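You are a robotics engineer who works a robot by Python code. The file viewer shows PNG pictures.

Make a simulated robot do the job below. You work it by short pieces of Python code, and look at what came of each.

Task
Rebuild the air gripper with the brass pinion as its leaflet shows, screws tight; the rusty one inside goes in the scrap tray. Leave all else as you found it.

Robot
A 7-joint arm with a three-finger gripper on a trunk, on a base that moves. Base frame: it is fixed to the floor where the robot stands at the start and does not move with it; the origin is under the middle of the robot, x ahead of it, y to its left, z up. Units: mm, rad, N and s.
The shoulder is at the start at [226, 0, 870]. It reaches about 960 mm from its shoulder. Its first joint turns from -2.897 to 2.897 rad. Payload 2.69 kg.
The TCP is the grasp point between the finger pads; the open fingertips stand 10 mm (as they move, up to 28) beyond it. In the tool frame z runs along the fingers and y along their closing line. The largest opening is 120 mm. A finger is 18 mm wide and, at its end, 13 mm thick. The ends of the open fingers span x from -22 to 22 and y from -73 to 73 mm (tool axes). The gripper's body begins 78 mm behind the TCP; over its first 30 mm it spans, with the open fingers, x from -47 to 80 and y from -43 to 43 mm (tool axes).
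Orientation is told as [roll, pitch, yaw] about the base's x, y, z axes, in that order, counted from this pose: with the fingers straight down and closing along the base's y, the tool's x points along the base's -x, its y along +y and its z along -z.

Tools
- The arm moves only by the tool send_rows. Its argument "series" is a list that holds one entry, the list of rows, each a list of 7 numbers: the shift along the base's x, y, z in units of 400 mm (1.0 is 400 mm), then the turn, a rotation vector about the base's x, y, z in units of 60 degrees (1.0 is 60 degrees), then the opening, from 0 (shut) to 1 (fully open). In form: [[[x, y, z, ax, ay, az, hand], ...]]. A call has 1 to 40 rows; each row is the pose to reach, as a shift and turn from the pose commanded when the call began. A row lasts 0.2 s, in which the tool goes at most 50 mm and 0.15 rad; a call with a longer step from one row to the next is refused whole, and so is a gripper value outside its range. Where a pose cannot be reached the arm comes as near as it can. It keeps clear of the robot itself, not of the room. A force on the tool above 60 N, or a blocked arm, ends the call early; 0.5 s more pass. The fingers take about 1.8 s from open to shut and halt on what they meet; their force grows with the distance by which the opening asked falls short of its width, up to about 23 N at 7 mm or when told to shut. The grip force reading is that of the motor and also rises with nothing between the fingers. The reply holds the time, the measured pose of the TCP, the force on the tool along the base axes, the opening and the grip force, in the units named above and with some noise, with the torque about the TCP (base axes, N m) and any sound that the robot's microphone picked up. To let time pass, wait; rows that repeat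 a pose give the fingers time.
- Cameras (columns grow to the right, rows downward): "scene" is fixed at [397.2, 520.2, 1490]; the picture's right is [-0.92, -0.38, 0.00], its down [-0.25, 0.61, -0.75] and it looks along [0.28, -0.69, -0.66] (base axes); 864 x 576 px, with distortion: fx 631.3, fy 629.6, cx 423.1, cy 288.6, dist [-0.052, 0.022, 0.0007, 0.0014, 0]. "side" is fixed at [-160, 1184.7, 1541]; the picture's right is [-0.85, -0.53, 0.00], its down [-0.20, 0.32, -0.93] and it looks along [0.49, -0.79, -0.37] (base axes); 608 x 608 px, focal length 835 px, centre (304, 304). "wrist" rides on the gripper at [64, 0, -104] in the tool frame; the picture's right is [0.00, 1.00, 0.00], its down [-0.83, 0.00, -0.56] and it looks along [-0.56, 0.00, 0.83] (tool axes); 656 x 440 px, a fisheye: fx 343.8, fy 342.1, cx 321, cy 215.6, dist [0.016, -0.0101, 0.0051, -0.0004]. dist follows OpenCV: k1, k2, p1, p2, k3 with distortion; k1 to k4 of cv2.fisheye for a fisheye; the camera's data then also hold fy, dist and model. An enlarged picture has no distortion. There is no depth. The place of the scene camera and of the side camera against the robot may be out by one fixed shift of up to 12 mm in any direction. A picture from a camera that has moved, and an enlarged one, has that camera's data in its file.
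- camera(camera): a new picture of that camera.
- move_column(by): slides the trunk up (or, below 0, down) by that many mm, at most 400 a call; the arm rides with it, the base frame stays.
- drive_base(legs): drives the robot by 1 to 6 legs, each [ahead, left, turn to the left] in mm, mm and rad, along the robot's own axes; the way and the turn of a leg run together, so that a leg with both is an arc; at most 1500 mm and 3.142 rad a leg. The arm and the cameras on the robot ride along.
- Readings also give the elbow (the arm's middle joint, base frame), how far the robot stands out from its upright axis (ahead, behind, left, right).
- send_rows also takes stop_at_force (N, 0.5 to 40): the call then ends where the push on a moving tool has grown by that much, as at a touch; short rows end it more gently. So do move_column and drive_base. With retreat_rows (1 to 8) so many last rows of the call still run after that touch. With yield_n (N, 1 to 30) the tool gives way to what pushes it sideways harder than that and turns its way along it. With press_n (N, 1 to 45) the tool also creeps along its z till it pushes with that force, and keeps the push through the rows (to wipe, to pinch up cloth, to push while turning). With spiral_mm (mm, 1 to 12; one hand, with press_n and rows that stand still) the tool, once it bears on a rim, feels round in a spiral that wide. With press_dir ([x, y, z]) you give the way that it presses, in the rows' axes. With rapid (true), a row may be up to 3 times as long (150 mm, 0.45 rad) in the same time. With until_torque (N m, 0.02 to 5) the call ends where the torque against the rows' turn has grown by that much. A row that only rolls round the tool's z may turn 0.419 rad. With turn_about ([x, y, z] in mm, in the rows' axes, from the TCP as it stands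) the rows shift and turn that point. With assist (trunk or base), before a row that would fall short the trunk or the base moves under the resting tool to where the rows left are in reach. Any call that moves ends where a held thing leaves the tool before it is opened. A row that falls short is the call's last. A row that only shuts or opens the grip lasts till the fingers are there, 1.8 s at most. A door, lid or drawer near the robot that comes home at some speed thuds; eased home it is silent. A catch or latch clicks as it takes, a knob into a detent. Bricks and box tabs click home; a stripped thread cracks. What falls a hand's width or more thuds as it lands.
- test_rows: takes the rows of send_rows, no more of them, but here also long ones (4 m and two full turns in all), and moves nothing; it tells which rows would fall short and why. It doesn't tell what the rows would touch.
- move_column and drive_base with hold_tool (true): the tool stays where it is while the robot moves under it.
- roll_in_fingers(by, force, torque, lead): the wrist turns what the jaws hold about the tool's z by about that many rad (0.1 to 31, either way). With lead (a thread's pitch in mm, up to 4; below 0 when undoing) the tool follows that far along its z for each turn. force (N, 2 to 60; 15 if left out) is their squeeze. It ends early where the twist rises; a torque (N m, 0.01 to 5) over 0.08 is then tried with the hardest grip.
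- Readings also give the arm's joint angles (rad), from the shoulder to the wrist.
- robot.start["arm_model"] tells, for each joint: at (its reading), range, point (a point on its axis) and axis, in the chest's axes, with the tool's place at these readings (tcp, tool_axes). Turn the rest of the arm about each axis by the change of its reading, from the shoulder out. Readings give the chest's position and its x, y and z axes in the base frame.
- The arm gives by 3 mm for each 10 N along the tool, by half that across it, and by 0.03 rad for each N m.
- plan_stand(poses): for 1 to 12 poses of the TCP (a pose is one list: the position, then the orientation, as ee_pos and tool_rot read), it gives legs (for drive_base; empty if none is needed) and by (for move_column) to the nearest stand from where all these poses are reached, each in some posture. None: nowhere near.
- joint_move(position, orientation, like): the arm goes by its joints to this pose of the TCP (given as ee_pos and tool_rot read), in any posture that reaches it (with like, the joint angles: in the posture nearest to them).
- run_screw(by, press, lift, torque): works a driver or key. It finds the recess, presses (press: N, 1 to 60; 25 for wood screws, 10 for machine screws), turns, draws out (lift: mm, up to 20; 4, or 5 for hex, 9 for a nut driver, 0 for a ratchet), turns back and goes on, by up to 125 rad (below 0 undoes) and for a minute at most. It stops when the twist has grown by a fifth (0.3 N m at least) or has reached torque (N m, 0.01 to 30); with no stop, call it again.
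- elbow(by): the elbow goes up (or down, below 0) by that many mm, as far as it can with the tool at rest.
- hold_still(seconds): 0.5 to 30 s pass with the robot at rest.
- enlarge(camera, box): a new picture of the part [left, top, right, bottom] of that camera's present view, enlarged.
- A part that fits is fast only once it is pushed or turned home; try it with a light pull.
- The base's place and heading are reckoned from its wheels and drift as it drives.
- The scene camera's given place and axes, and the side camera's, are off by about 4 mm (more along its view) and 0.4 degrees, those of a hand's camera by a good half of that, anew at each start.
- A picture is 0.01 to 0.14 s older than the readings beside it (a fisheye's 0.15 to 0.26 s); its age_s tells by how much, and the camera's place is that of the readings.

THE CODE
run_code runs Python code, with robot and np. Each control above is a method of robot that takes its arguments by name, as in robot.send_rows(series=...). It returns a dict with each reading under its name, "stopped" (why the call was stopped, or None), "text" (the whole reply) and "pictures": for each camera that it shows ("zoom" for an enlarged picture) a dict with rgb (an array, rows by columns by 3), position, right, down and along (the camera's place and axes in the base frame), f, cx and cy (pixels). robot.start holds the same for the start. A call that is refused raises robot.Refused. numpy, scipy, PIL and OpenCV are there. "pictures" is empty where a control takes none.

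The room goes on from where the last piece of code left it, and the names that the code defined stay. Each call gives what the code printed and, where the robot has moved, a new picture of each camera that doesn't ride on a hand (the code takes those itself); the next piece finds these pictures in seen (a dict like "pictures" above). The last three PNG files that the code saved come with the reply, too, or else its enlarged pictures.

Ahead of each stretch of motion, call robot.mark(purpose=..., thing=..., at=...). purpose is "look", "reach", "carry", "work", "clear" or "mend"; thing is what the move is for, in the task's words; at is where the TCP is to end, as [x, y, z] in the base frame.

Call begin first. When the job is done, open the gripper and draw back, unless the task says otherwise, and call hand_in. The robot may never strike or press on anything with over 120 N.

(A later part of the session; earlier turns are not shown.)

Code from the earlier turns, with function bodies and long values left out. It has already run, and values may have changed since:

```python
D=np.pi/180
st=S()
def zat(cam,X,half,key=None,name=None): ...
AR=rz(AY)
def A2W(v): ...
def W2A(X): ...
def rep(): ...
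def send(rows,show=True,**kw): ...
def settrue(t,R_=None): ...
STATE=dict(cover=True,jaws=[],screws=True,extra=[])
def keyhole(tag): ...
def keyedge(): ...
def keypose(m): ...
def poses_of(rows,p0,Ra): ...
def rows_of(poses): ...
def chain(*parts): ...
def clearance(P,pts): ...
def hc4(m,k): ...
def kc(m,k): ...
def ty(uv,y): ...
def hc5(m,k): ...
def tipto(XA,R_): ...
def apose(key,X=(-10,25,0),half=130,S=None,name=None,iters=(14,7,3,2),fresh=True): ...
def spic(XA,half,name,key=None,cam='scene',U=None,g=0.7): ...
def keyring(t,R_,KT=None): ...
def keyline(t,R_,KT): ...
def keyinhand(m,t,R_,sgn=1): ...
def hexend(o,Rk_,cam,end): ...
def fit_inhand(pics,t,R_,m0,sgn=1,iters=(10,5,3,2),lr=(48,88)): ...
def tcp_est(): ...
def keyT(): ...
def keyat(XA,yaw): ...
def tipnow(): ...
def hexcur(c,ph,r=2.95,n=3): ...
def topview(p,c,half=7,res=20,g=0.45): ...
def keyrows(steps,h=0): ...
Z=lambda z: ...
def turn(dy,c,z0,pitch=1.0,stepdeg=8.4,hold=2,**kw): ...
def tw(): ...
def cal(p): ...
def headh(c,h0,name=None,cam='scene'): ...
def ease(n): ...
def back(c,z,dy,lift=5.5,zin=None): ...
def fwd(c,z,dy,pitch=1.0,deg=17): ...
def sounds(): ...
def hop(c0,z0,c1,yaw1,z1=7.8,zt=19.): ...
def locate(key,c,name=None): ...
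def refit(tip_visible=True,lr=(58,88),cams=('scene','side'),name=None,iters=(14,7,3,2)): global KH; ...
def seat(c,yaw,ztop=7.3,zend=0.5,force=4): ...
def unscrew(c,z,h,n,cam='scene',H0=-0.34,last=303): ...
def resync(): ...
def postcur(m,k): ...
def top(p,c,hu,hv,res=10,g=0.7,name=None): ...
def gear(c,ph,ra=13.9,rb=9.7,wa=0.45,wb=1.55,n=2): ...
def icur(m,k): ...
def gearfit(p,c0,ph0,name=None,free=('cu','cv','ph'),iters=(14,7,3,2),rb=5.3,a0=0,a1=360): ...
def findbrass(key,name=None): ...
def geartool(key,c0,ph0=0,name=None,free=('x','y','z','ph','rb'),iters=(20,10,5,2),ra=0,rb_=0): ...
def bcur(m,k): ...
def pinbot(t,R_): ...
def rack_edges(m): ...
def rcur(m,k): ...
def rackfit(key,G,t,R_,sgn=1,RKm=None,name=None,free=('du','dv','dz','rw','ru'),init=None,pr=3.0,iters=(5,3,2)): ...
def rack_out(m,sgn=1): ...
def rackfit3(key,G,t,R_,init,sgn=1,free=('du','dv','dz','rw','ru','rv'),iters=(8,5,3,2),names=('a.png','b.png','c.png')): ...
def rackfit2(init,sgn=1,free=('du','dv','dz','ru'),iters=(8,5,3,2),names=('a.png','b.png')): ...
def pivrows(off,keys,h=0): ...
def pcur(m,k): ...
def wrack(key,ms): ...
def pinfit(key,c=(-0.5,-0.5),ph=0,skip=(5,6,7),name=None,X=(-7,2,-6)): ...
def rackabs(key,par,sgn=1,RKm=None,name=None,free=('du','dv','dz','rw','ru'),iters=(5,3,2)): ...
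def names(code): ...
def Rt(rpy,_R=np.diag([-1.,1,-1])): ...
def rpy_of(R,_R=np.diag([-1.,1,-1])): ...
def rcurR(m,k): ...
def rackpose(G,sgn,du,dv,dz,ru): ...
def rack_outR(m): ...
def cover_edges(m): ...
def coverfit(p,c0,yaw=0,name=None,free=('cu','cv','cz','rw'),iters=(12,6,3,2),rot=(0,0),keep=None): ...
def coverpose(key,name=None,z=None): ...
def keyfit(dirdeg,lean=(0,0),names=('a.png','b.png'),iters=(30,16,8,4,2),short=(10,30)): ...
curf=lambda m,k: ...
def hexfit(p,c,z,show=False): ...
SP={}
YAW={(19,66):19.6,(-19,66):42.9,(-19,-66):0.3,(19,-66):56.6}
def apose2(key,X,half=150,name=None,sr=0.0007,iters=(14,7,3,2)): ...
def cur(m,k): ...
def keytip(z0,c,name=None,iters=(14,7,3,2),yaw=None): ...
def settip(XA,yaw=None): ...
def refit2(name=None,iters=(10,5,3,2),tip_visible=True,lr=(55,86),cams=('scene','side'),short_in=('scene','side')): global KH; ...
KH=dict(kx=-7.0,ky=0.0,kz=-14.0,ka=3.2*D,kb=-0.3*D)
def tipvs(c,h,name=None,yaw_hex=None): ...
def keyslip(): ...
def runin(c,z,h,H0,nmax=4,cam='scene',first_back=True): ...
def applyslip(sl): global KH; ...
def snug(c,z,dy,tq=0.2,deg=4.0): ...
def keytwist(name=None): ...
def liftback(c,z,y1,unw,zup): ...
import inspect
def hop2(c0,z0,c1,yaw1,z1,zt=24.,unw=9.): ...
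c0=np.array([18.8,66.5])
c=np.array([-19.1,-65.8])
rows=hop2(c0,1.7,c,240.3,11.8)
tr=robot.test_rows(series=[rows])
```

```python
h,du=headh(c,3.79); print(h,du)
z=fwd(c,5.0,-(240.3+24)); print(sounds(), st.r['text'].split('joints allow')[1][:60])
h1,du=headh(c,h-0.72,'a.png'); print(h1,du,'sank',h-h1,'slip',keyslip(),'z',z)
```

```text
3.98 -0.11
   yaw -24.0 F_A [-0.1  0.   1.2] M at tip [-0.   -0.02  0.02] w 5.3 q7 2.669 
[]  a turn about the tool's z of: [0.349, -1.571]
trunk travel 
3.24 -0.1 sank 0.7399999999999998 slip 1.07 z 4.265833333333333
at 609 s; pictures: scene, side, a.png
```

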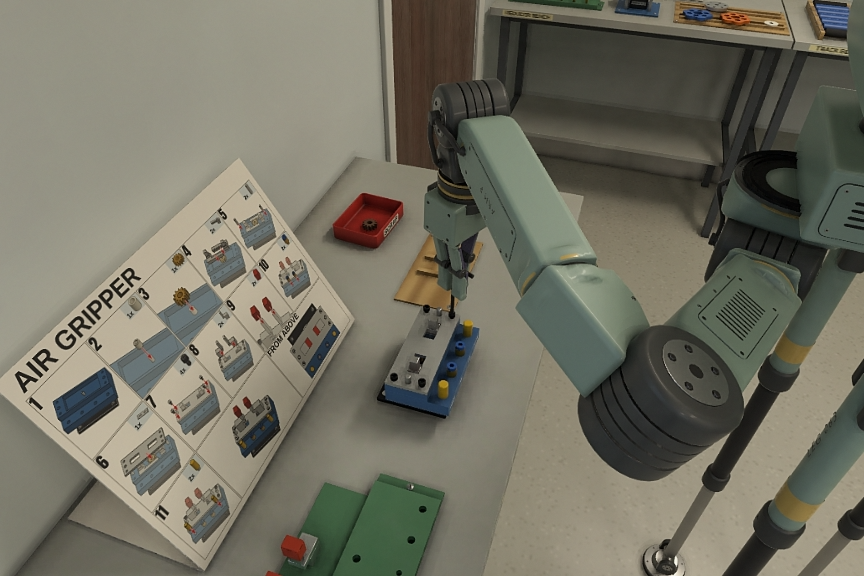

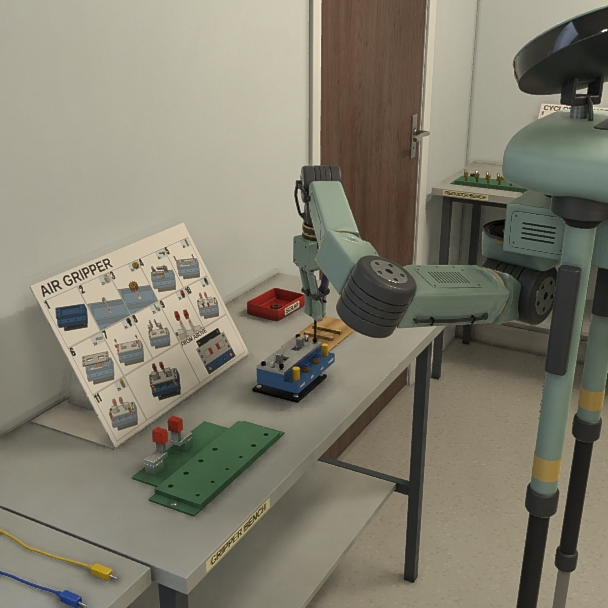

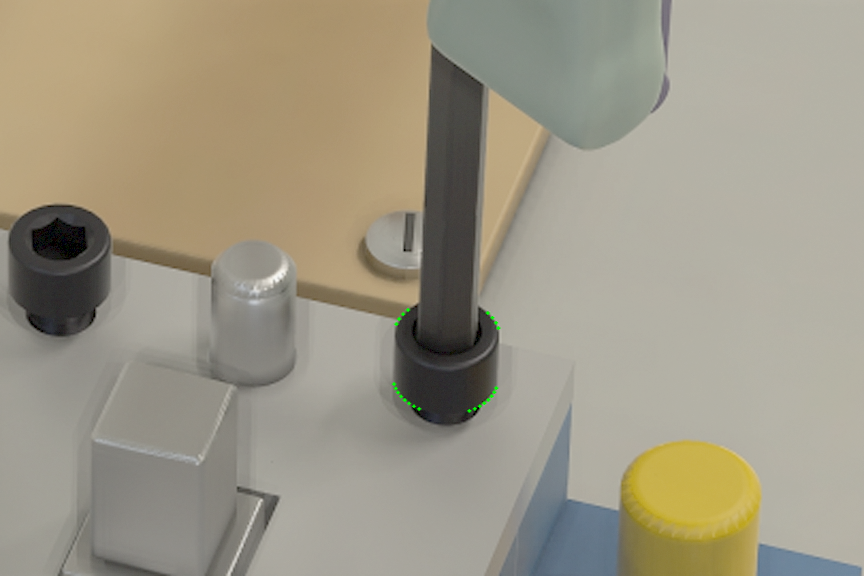

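```python
print(keytwist('a.png'),keyslip())
tipvs(c,3.2,'b.png'); rep()
```

```text
{'dx': 1.09, 'dy': 0.21, 'tw': -0.05} 1.09
   head seen at 0.38 -0.11 tip then [-19.48 -65.69   4.27]
t 608.8 cmdA [-24.2 -63.   83.7] eeA [-23.8 -60.5  84. ] camA [-22.3 -61.8  84.6] rpy [ -0.17  -2.41 -23.95] cmd [ -0.64  -2.61 -23.99] 
  FA [-0.1  0.   1.2] MA [-0.   -0.02  0.02] w 5.3 g 21.7 stop None | []
at 609 s; pictures: a.png, b.png
```

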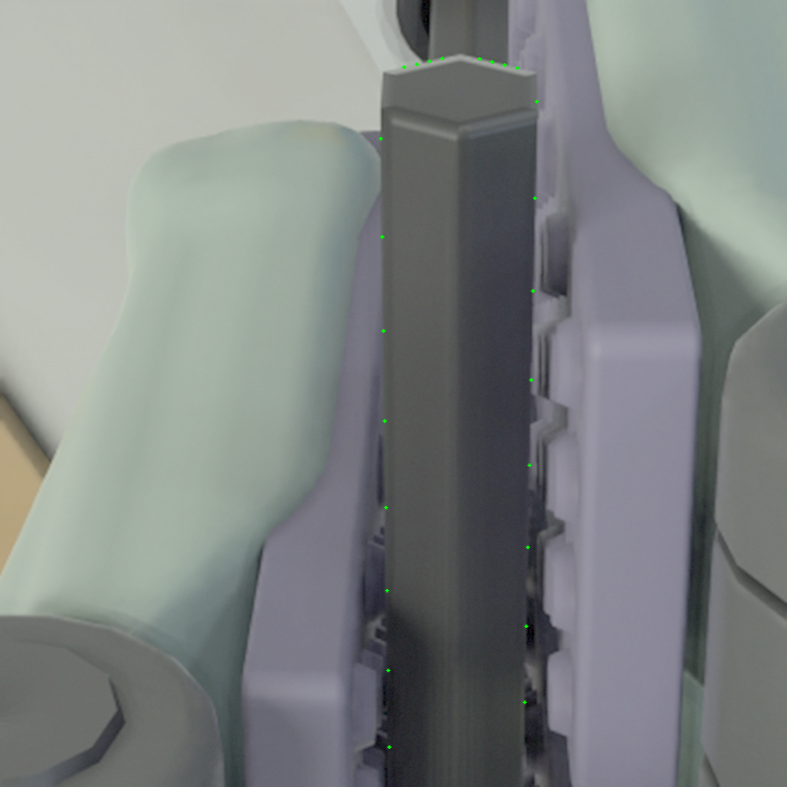

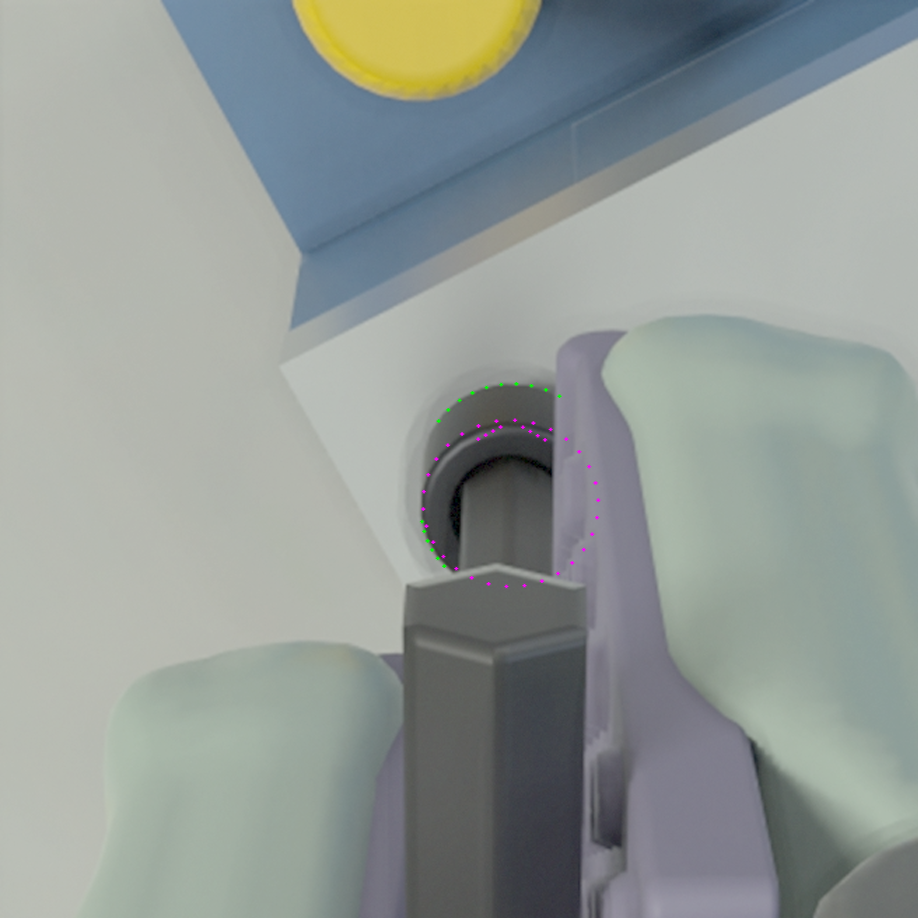

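```python
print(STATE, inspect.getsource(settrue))
cp_save,cR_save,KH_save=st.cp.copy(),st.cR.copy(),dict(KH)
t,R_=apose2('k2a',(-10,-40,0),110,'a.png')
print('cmd',W2A(st.cp).round(2))
settrue(t,st.cR)
refit2('b.png',tip_visible=False,lr=(55,84),short_in=())
print(KH)
```

```text
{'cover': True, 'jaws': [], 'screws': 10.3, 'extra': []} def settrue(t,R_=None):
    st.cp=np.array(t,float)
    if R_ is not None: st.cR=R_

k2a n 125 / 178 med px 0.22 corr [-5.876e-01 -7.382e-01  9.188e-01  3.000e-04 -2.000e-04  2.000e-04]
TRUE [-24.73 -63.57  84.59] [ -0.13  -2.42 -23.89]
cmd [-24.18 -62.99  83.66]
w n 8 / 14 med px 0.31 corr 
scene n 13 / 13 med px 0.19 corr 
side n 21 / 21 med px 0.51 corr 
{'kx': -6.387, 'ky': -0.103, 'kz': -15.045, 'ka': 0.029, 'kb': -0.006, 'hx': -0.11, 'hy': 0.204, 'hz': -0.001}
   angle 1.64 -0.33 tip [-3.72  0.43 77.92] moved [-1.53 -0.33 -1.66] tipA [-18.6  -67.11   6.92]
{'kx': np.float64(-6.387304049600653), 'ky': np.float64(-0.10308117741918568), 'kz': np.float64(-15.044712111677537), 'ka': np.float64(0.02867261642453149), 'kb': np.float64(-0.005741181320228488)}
at 609 s; pictures: a.png, b.png
```

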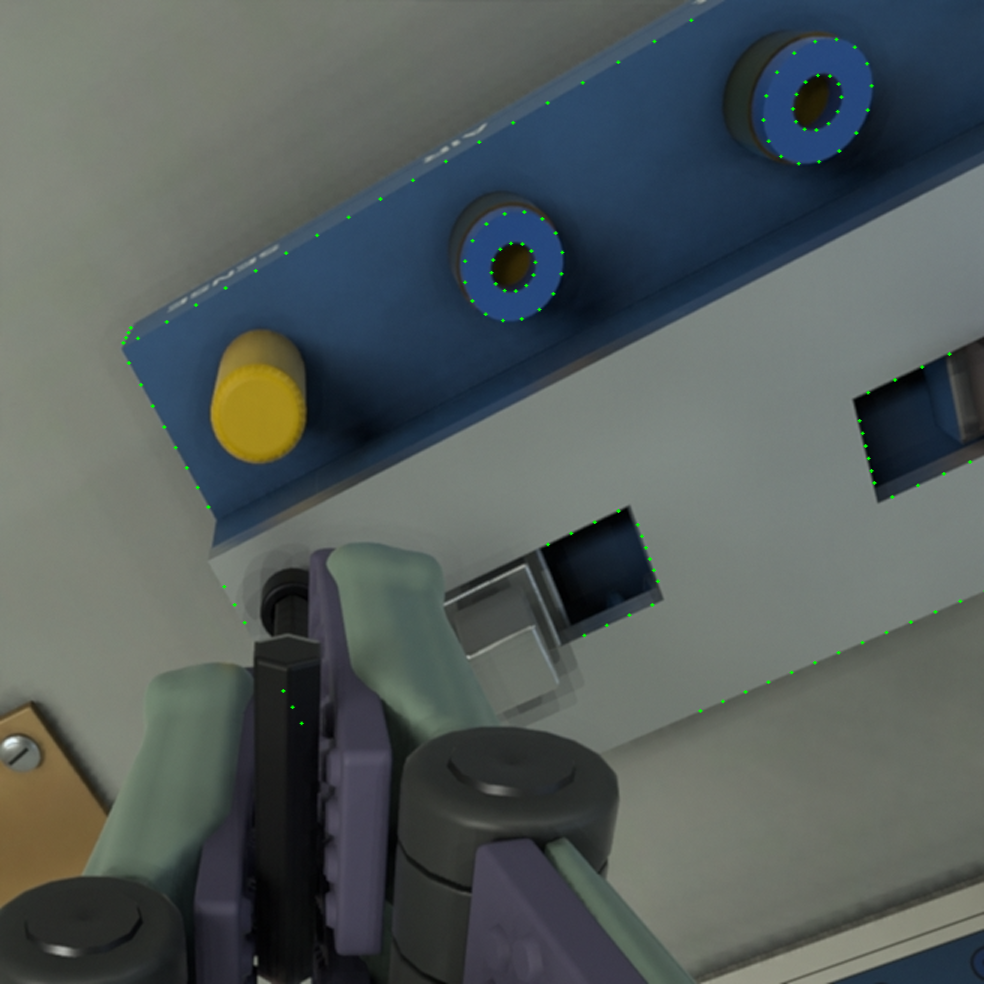

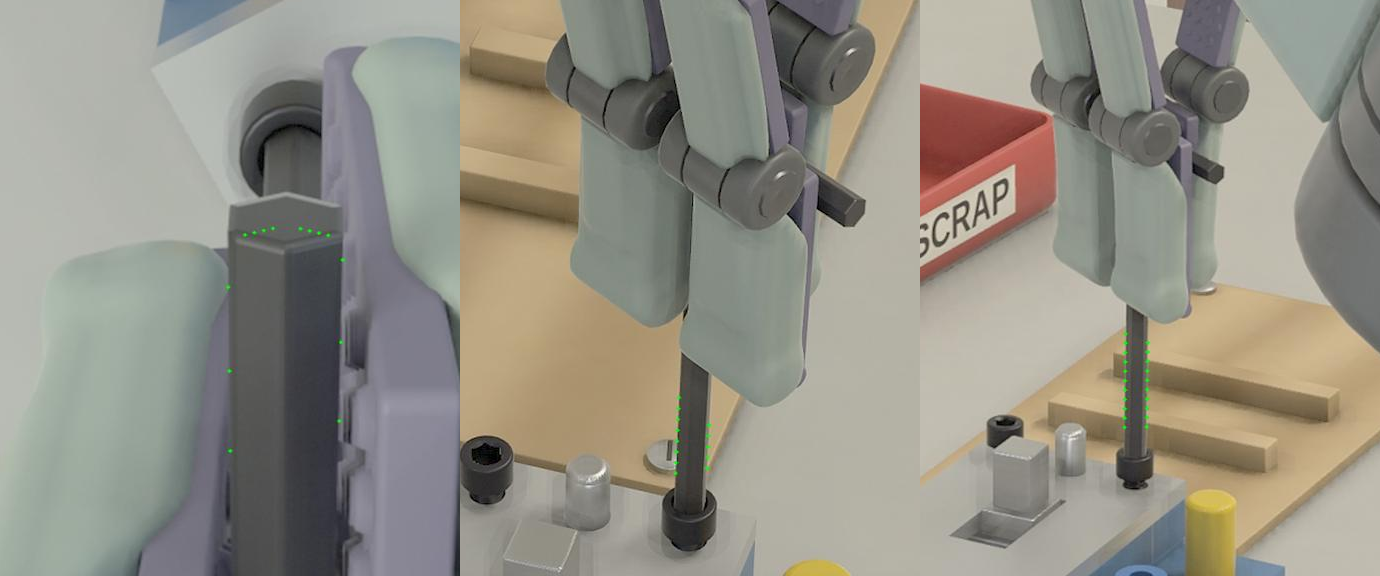

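```python
KH=dict(KH_save); applyslip(1.09)
settrue(t,R_)
refit2('b.png',iters=(5,3,2),tip_visible=False,lr=(55,84),short_in=('scene','side'))
print(KH, keyslip())
```

```text
w n 13 / 14 med px 0.7 corr 
scene n 25 / 26 med px 0.16 corr 
side n 29 / 29 med px 0.48 corr 
{'kx': -5.515, 'ky': -0.108, 'kz': -13.381, 'ka': 0.028, 'kb': -0.002, 'hx': 0.561, 'hy': -0.061, 'hz': -0.701}
   angle 1.61 -0.09 tip [-2.910e+00  4.000e-02  7.958e+01] moved [ 0.55 -0.72 -0.06] tipA [-18.69 -66.67   4.49]
{'kx': np.float64(-5.515022482134837), 'ky': np.float64(-0.10761868422693037), 'kz': np.float64(-13.380800305358147), 'ka': np.float64(0.02803189367257223), 'kb': np.float64(-0.0015731378301002174)} -0.03
at 609 s; pictures: b.png
```

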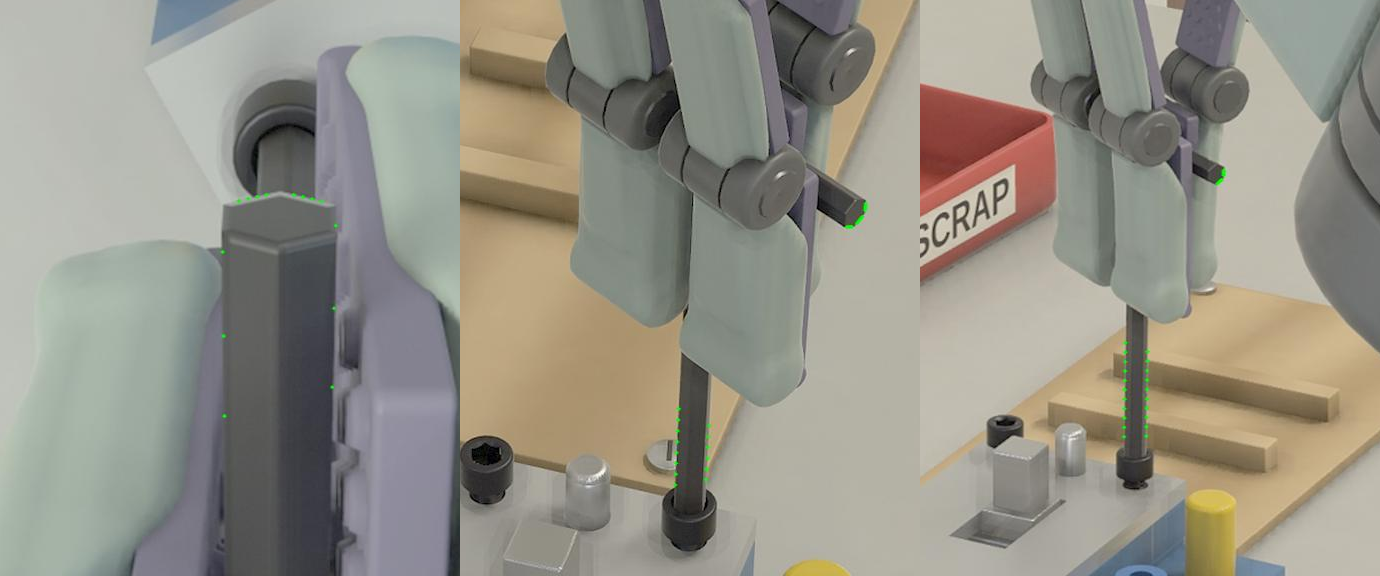

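```python
KH=dict(KH,kb=-0.3*D,ky=-0.1)
st.cp=cp_save+AR@np.array([-0.3,-0.5,0.3]); st.cR=cR_save
print(keyT()[0].round(2),tipnow().round(2))
c=np.array([-19.,-66.]); h,_=headh(c,3.05); print(h)
z=4.7
z,h,ok=runin(c,z,h,-0.22,nmax=1); print(z,h,ok)
```

```text
[-2.91  0.39 79.58] [-18.94 -66.96   4.59]
3.03
   yaw 279.0 F_A [ 0.2 -0.2  0.9] M at tip [ 0.01  0.02 -0.01] w 5.3 q7 -2.513 
   yaw -24.0 F_A [ 0.4 -0.4 -0.4] M at tip [ 0.02  0.07 -0.02] w 5.3 q7 2.674 
stroke 0 head 2.43 du -0.06 slip 0.41 []
3.8583333333333334 2.21 False
at 618 s; pictures: scene, side, a.png
```

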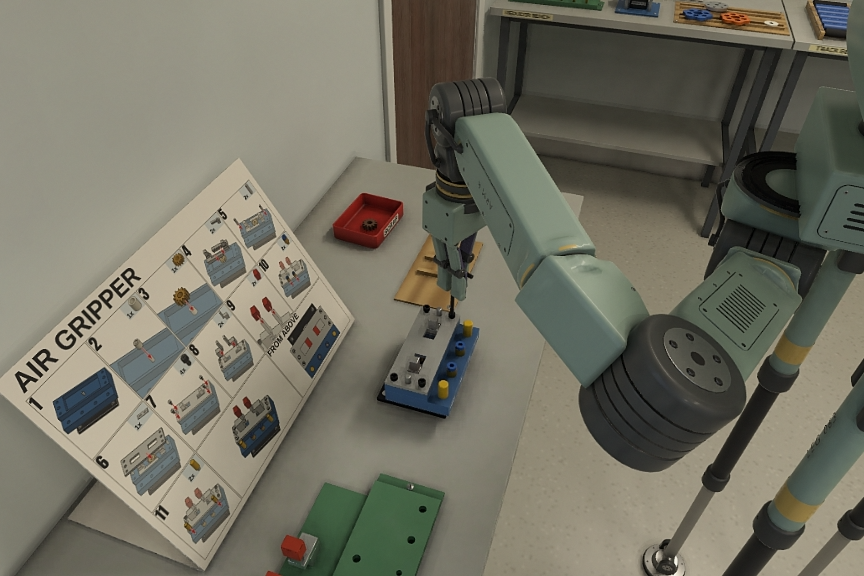

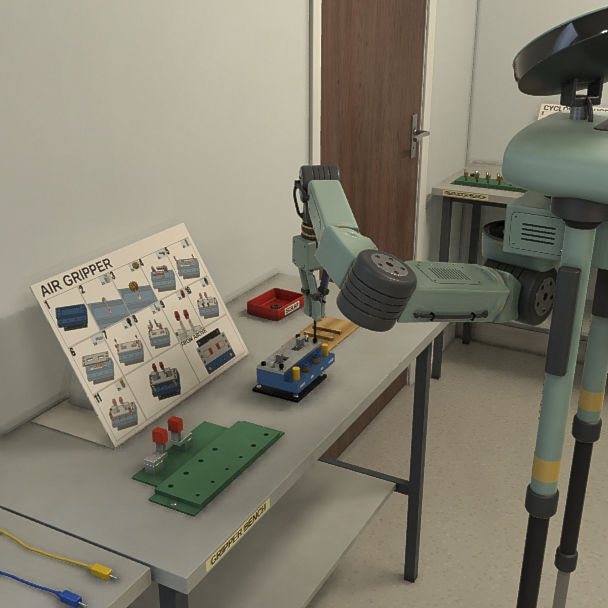

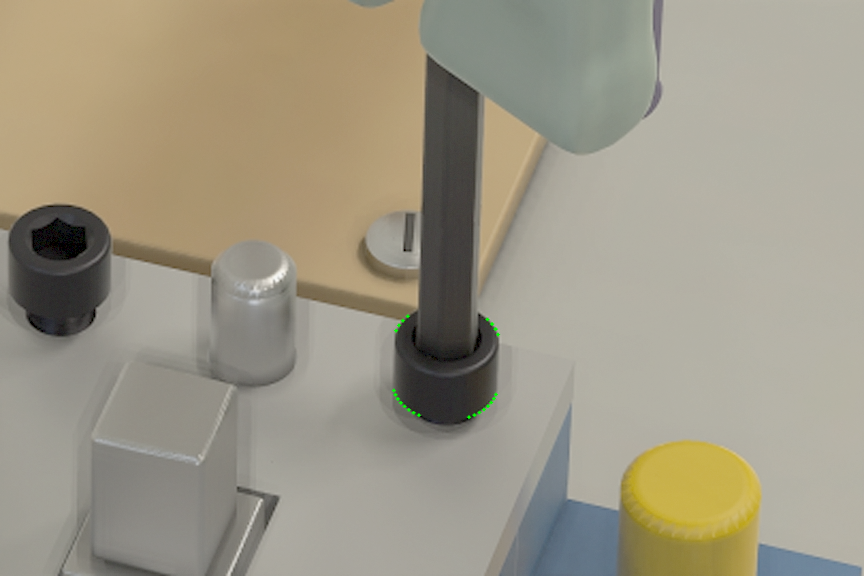

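```python
def fwd2(c,z,dy,sl,pitch=1.0,deg=17):
    """forward stroke during which the key's model swings by sl (so the socket pushes the key along)"""
    global KH
    y0=st.yaw; n=int(np.ceil(abs(dy)/deg+0.9)); K0=dict(KH); poses=[]
    for s_ in ease(n):
        KH=dict(K0); applyslip(sl*min(1,s_/0.7)); poses.append((*keyat(np.r_[c[:2],z+pitch*dy*s_/360],y0+dy*s_),0))
    send(rows_of(poses+[poses[-1]]*2),show=False,rapid=True); st.yaw=y0+dy; tw(); return z+pitch*dy/360
back(c,z,303,lift=5.3); print(keyslip())
if np.linalg.norm(st.r['mean force'])<4:
    z=fwd2(c,z,-303,-1.4); hn,du=headh(c,h-0.83,'a.png'); print('head',hn+0.22,du,'sank',h-hn,'slip',keyslip(),sounds()); h=hn
    print(KH)
```

```text
yaw 279.0 F_A [0.8 0.5 0.2] M at tip [-0.05  0.06 -0.  ] w 5.3 q7 -2.531 
0.19
   yaw -24.0 F_A [ 0.3 -0.5 -0.2] M at tip [0.01 0.07 0.01] w 5.3 q7 2.667 
head 1.6199999999999999 -0.08 sank 0.81 slip 0.2 []
{'kx': np.float64(-6.5435939107062655), 'ky': -0.1, 'kz': np.float64(-13.380800305358147), 'ka': np.float64(0.0566033222440008), 'kb': -0.005235987755982988}
at 627 s; pictures: scene, side, a.png
```

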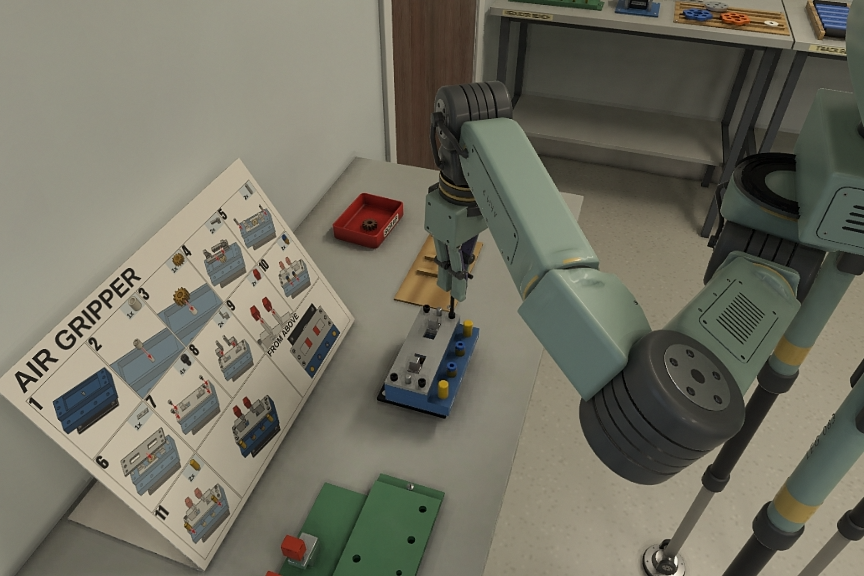

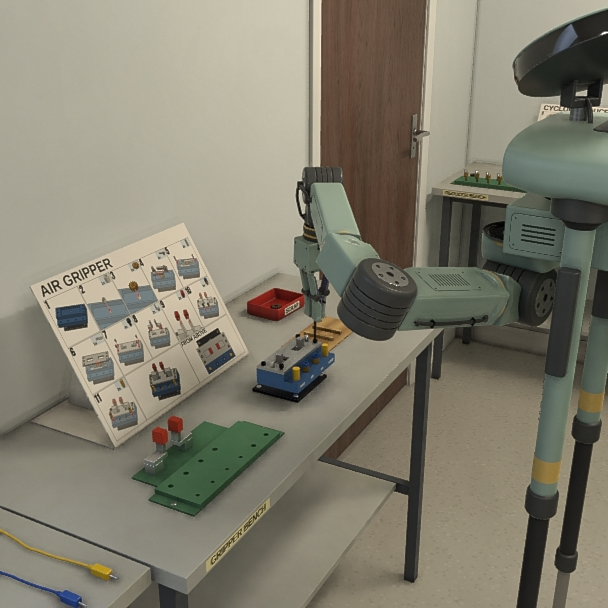

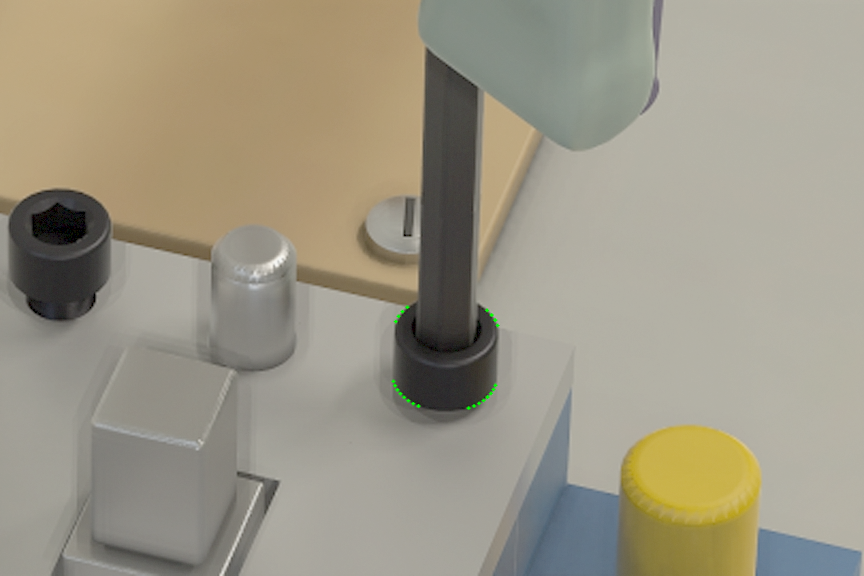

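```python
z,h,ok=runin(c,z,h,-0.22,nmax=1); print(z,h,ok)
```

```text
yaw 279.0 F_A [0.1 0.2 0.3] M at tip [-0.02 -0.02 -0.  ] w 5.3 q7 -2.505 
   yaw -24.0 F_A [-0.2 -0.4 -0. ] M at tip [ 0.01 -0.01  0.02] w 5.3 q7 2.648 
stroke 0 head 0.79 du -0.08 slip 0.39 []
2.175 0.57 False
at 636 s; pictures: scene, side, a.png
```

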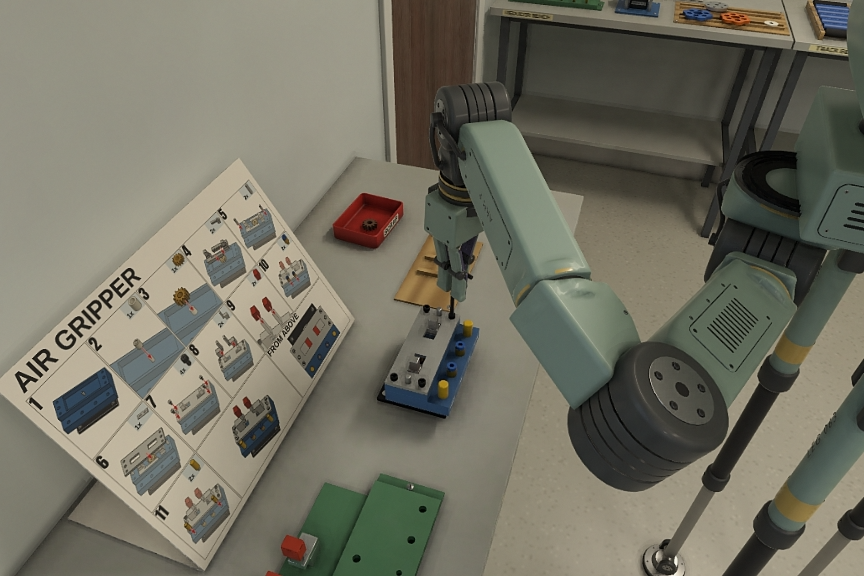

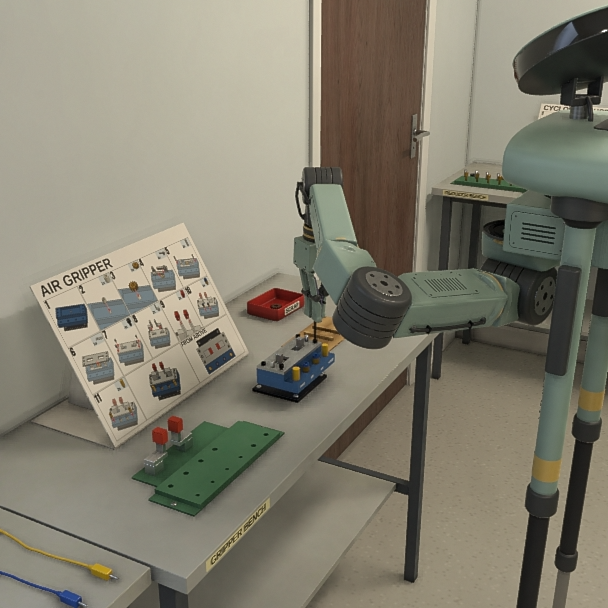

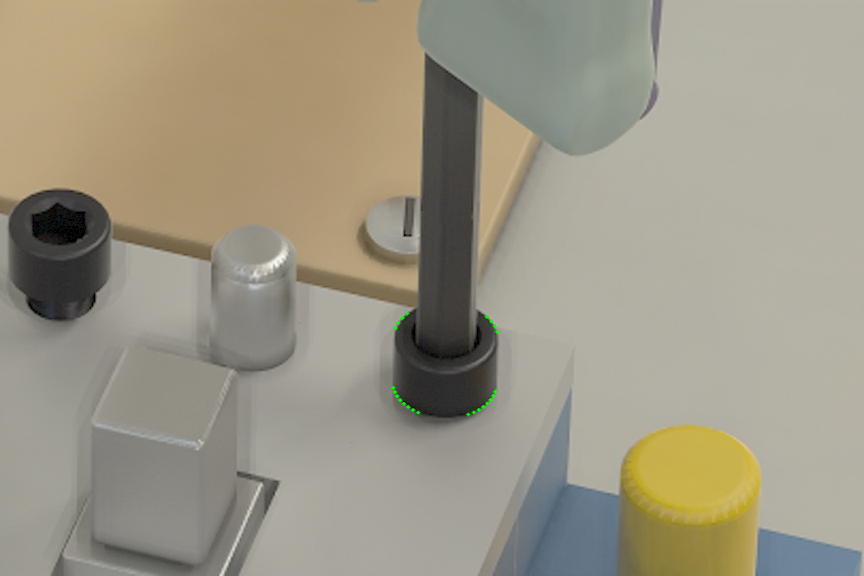

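```python
back(c,z,243,lift=5.3)
if np.linalg.norm(st.r['mean force'])<4:
    z=fwd(c,z,-243); hn,du=headh(c,h-0.67,'a.png'); print('head',hn+0.22,du,'sank',h-hn,'slip',keyslip(),sounds()); h=hn
    if abs(st.M[2])<0.08 and np.linalg.norm(st.F)<5:
        back(c,z,183,lift=5.3); print(keyslip(), z)
        zat('scene',A2W([-19,-66,6]),16,name='b.png')
```

```text
yaw 219.0 F_A [-0.3  0.  -0.3] M at tip [-0.03  0.01 -0.01] w 5.3 q7 -1.48 
   yaw -24.0 F_A [ 0.4 -0.3 -0.2] M at tip [-0.03 -0.02  0.  ] w 5.3 q7 2.649 
head 0.14 -0.08 sank 0.6499999999999999 slip 0.53 []
   yaw 159.0 F_A [ 0.5  0.4 -0.4] M at tip [-0.04  0.    0.03] w 5.3 q7 -0.463 
-0.27 1.4999999999999998
at 649 s; pictures: scene, side, a.png, b.png
```

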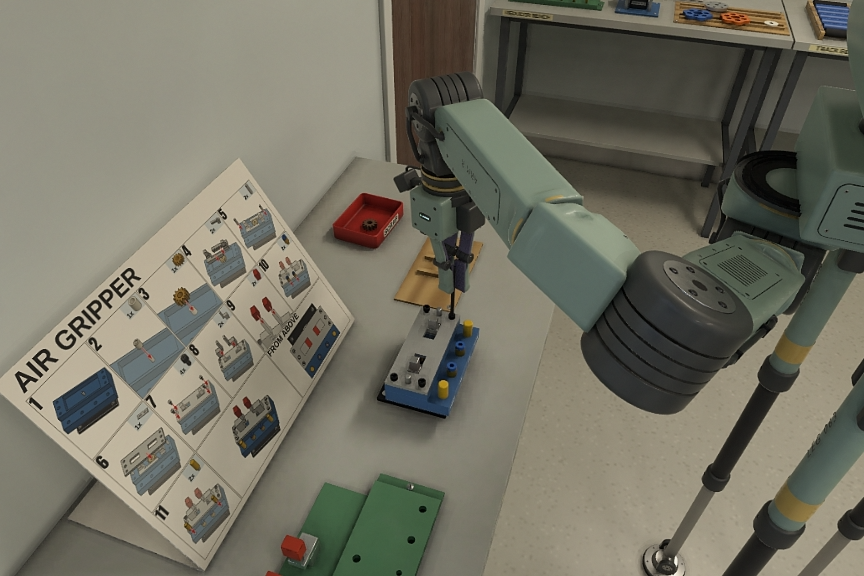

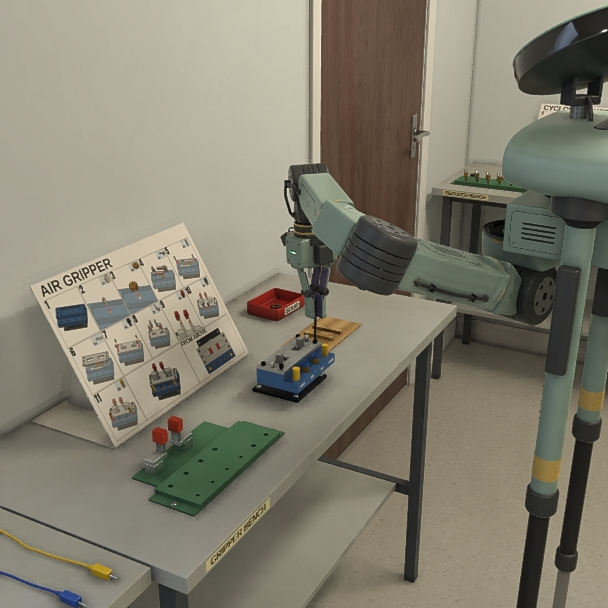

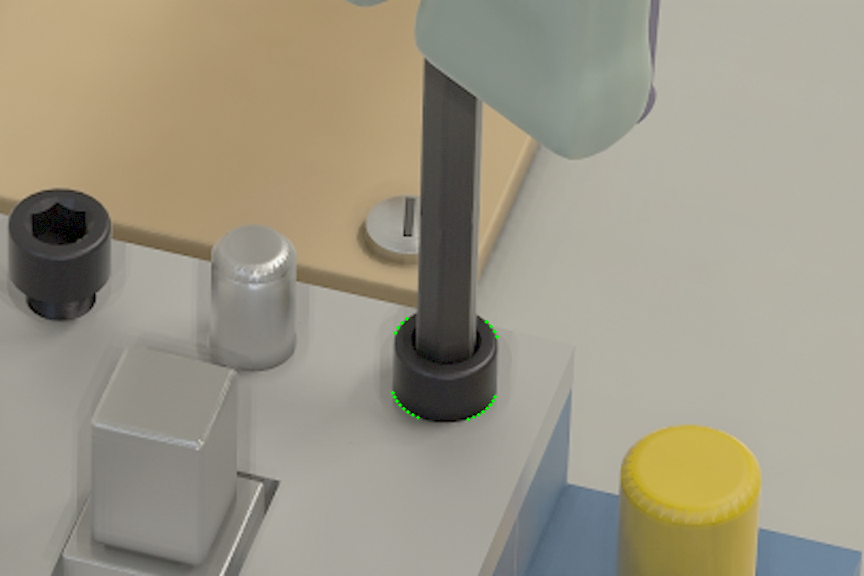

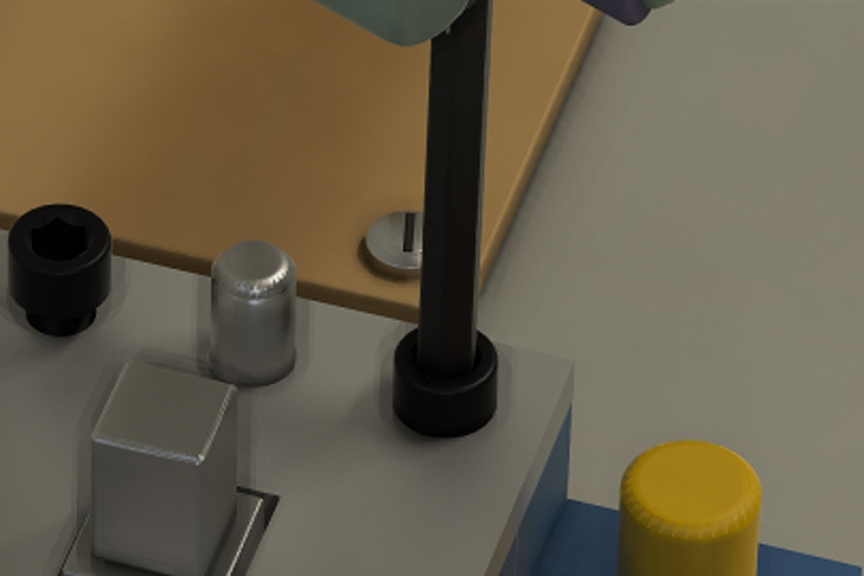

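```python
y0=st.yaw
z=snug(c,z,-160,tq=0.3,deg=4.0)
print('turned',y0-st.yaw,z, st.M)
print(headh(c,-0.2,'b.png'))
zat('wrist',st.cp+st.cR@np.array([15,0,-14]),45,name='a.png')
```

```text
yaw 76.5 F_A [ 0.4 -0.5 -0.4] M at tip [0.04 0.03 0.12] w 5.6 q7 0.89 stopped in row 22: the torque grew by the amount asked; the commanded pose is now the measured one
    ['stopped in row 22: the torque grew by the amount asked; the commanded pose is now the measured one']
turned 82.52976959553644 1.2707506400123987 [0.   0.   0.12]
(np.float64(-0.2), np.float64(-0.07))
at 655 s; pictures: scene, side, b.png, a.png
```

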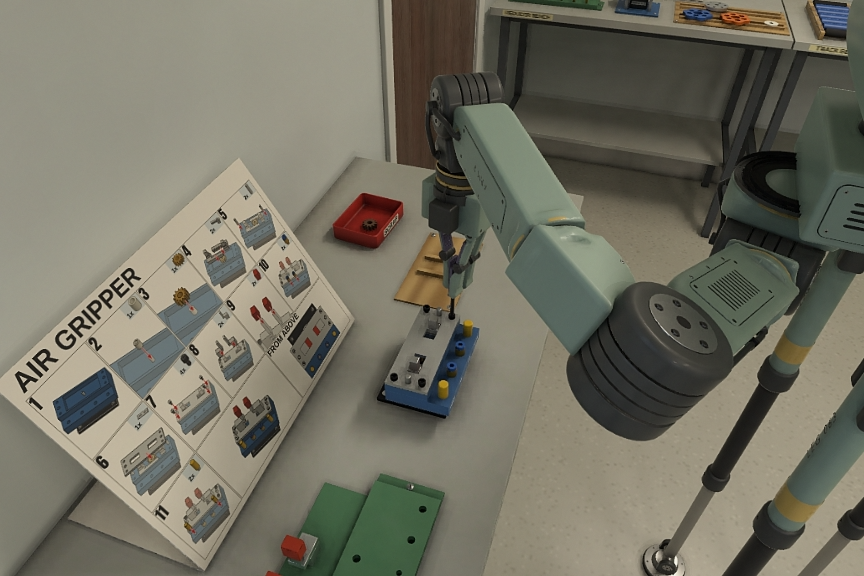

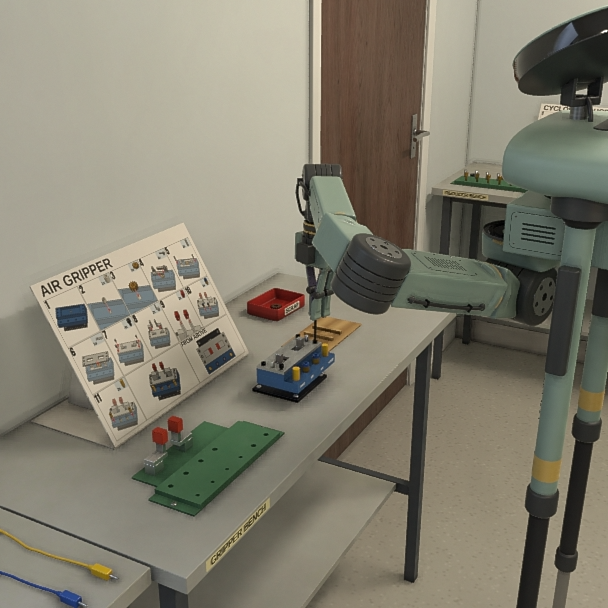

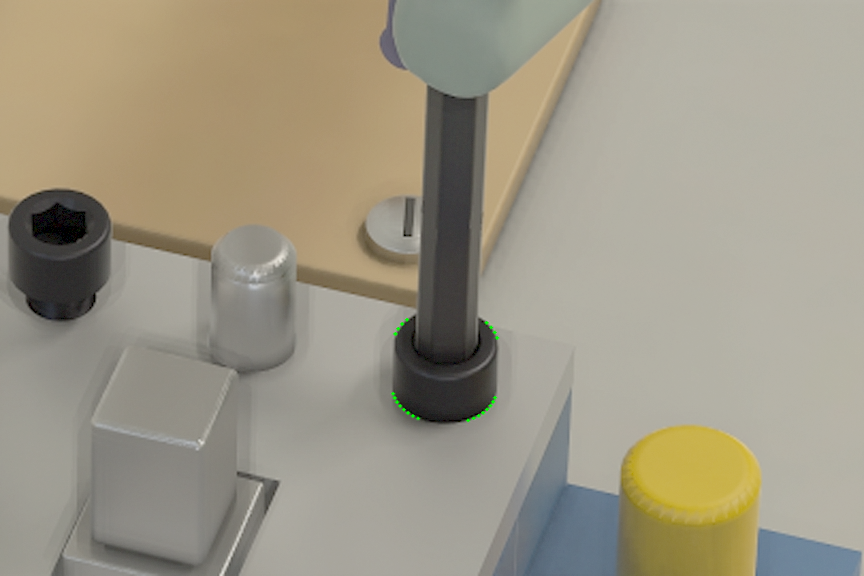

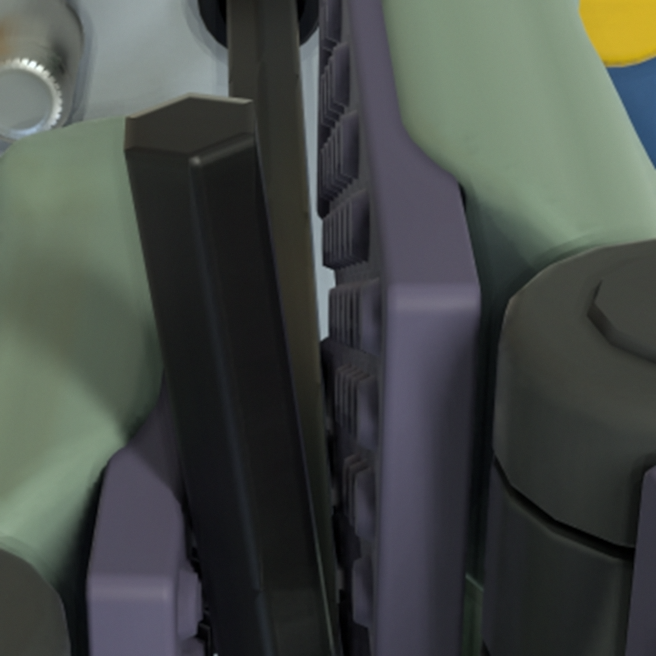

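```python
c0=c.copy(); c=np.array([19.,-66.])
rows=hop2(c0,z,c,296.6,11.6,zt=18.,unw=10.)
tr=robot.test_rows(series=[rows]); print(len(rows),tr['text'][:400])
if tr['text'].startswith('every row'):
    robot.mark(purpose='carry',thing='hex key to cover screw 3',at=[float(x) for x in keyat(np.r_[c,11.6],296.6)[0]])
    send(rows,show=False,rapid=True); st.yaw=296.6; tw()
    print(keytwist('a.png')); print(keyslip())
    tipvs(c,3.96,'b.png'); zat('scene',A2W([19,-66,12]),16,name='c.png'); rep()
```

```text
23 would fall short: row 14, 15, 16, 17, 18, 19, 20, 21, 22, 23 (row 14: joint 6, 7 at its end (1 is at the shoulder); short by 2.0 mm and 0.89 rad; another posture of the arm reaches the last pose; with assist the robot looks for a place from which the rows are in reach)
at 655 s; pictures: scene, side
```

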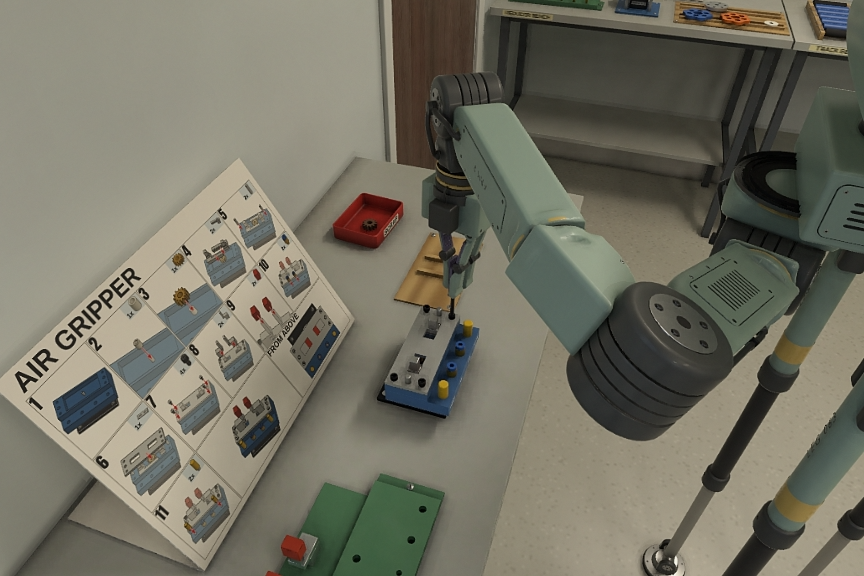

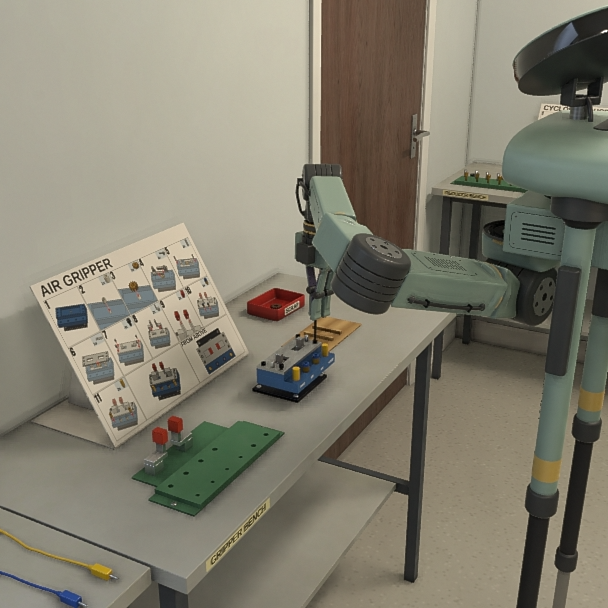

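```python
print(np.round(np.array(rows)[:,3:6],2))
def unwrap_rows(rows):
    out=[]; prev=np.zeros(3)
    for r in rows:
        v=np.array(r[3:6])*np.pi/3; n=np.linalg.norm(v)
        cands=[v]+([v*(1-2*np.pi/n)] if n>1e-6 else [])
        v=min(cands,key=lambda x:np.linalg.norm(x-prev)); prev=v; out.append(list(r[:3])+list(v/(np.pi/3))+[r[6]])
    return out
print(robot.test_rows(series=[unwrap_rows(rows)])['text'])
for yy in (290,283,276.6,236.6):
    print(yy,robot.test_rows(series=[unwrap_rows(hop2(c0,z,c,yy,11.6,zt=18.,unw=10.))])['text'][:200])
```

```text
[[-0.    0.    0.1 ]
 [-0.    0.    0.17]
 [-0.    0.    0.17]
 [-0.    0.    0.17]
 [-0.    0.    0.17]
 [-0.    0.    0.36]
 [-0.   -0.    0.7 ]
 [-0.    0.    1.05]
 [-0.    0.    1.4 ]
 [ 0.   -0.    1.74]
 [-0.   -0.    2.09]
 [ 0.   -0.    2.44]
 [ 0.   -0.    2.78]
 [ 0.    0.   -2.87]
 [-0.    0.   -2.52]
 [ 0.    0.   -2.33]
 [ 0.    0.   -2.33]
 [ 0.    0.   -2.33]
 [ 0.    0.   -2.33]
 [ 0.    0.   -2.33]
 [ 0.    0.   -2.33]
 [ 0.    0.   -2.33]
 [ 0.    0.   -2.33]]
every row is in reach
290 every row is in reach
283 every row is in reach
276.6 every row is in reach
236.6 every row is in reach
at 655 s; pictures: scene, side
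```

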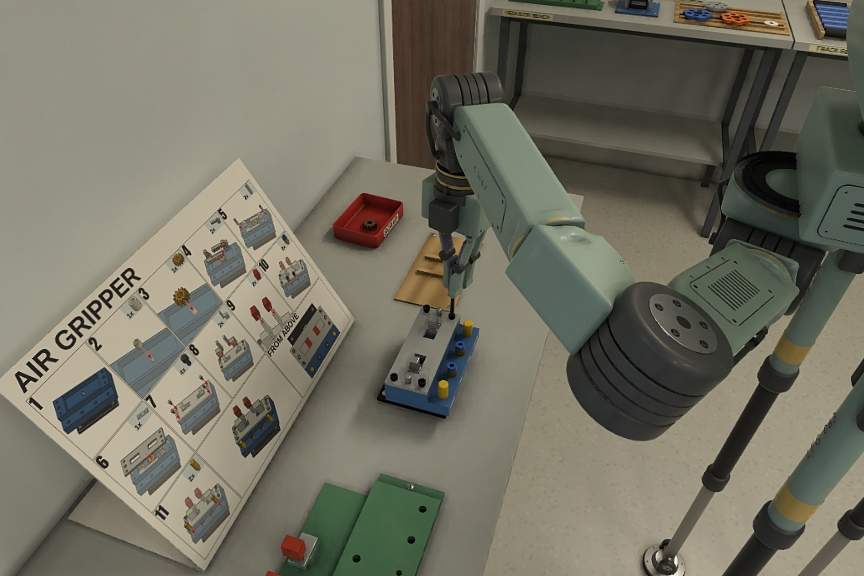

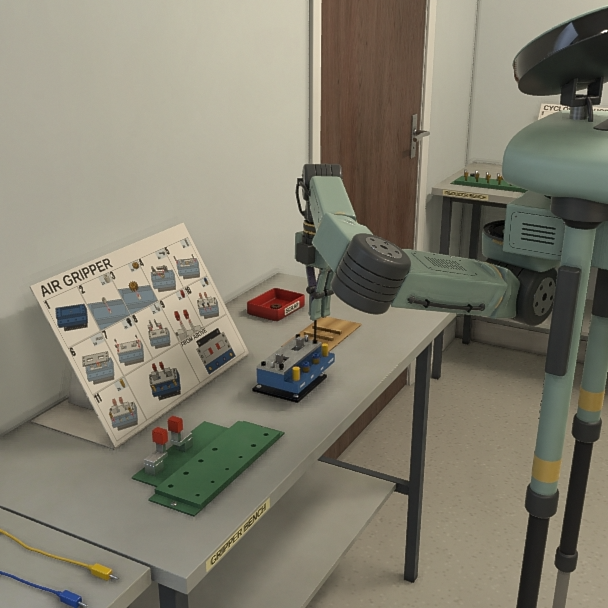

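```python
robot.mark(purpose='carry',thing='hex key to cover screw 3',at=[float(x) for x in keyat(np.r_[c,11.6],296.6)[0]])
send(rows,show=False,rapid=True); st.yaw=296.6; tw()
print(keytwist('a.png')); print(keyslip())
tipvs(c,3.96,'b.png'); zat('scene',A2W([19,-66,12]),16,name='c.png'); rep()
```

```text
yaw 296.6 F_A [-0.3  0.1 -0.3] M at tip [-0.02 -0.04  0.  ] w 5.3 q7 -2.779 
{'dx': 0.23, 'dy': 0.58, 'tw': -2.99}
0.2
   head seen at -0.11 -0.8 tip then [ 19.11 -65.2   11.6 ]
t 659.6 cmdA [ 16.8 -60.7  90.9] eeA [ 18.3 -57.5  92.5] camA [ 16.7 -59.4  90.5] rpy [  0.57  -2.86 -63.71] cmd [ -0.3   -3.24 -63.39] 
  FA [-0.3  0.1 -0.3] MA [-0.01 -0.02  0.  ] w 5.3 g 21.7 stop None | []
at 660 s; pictures: scene, side, a.png, b.png, c.png
```

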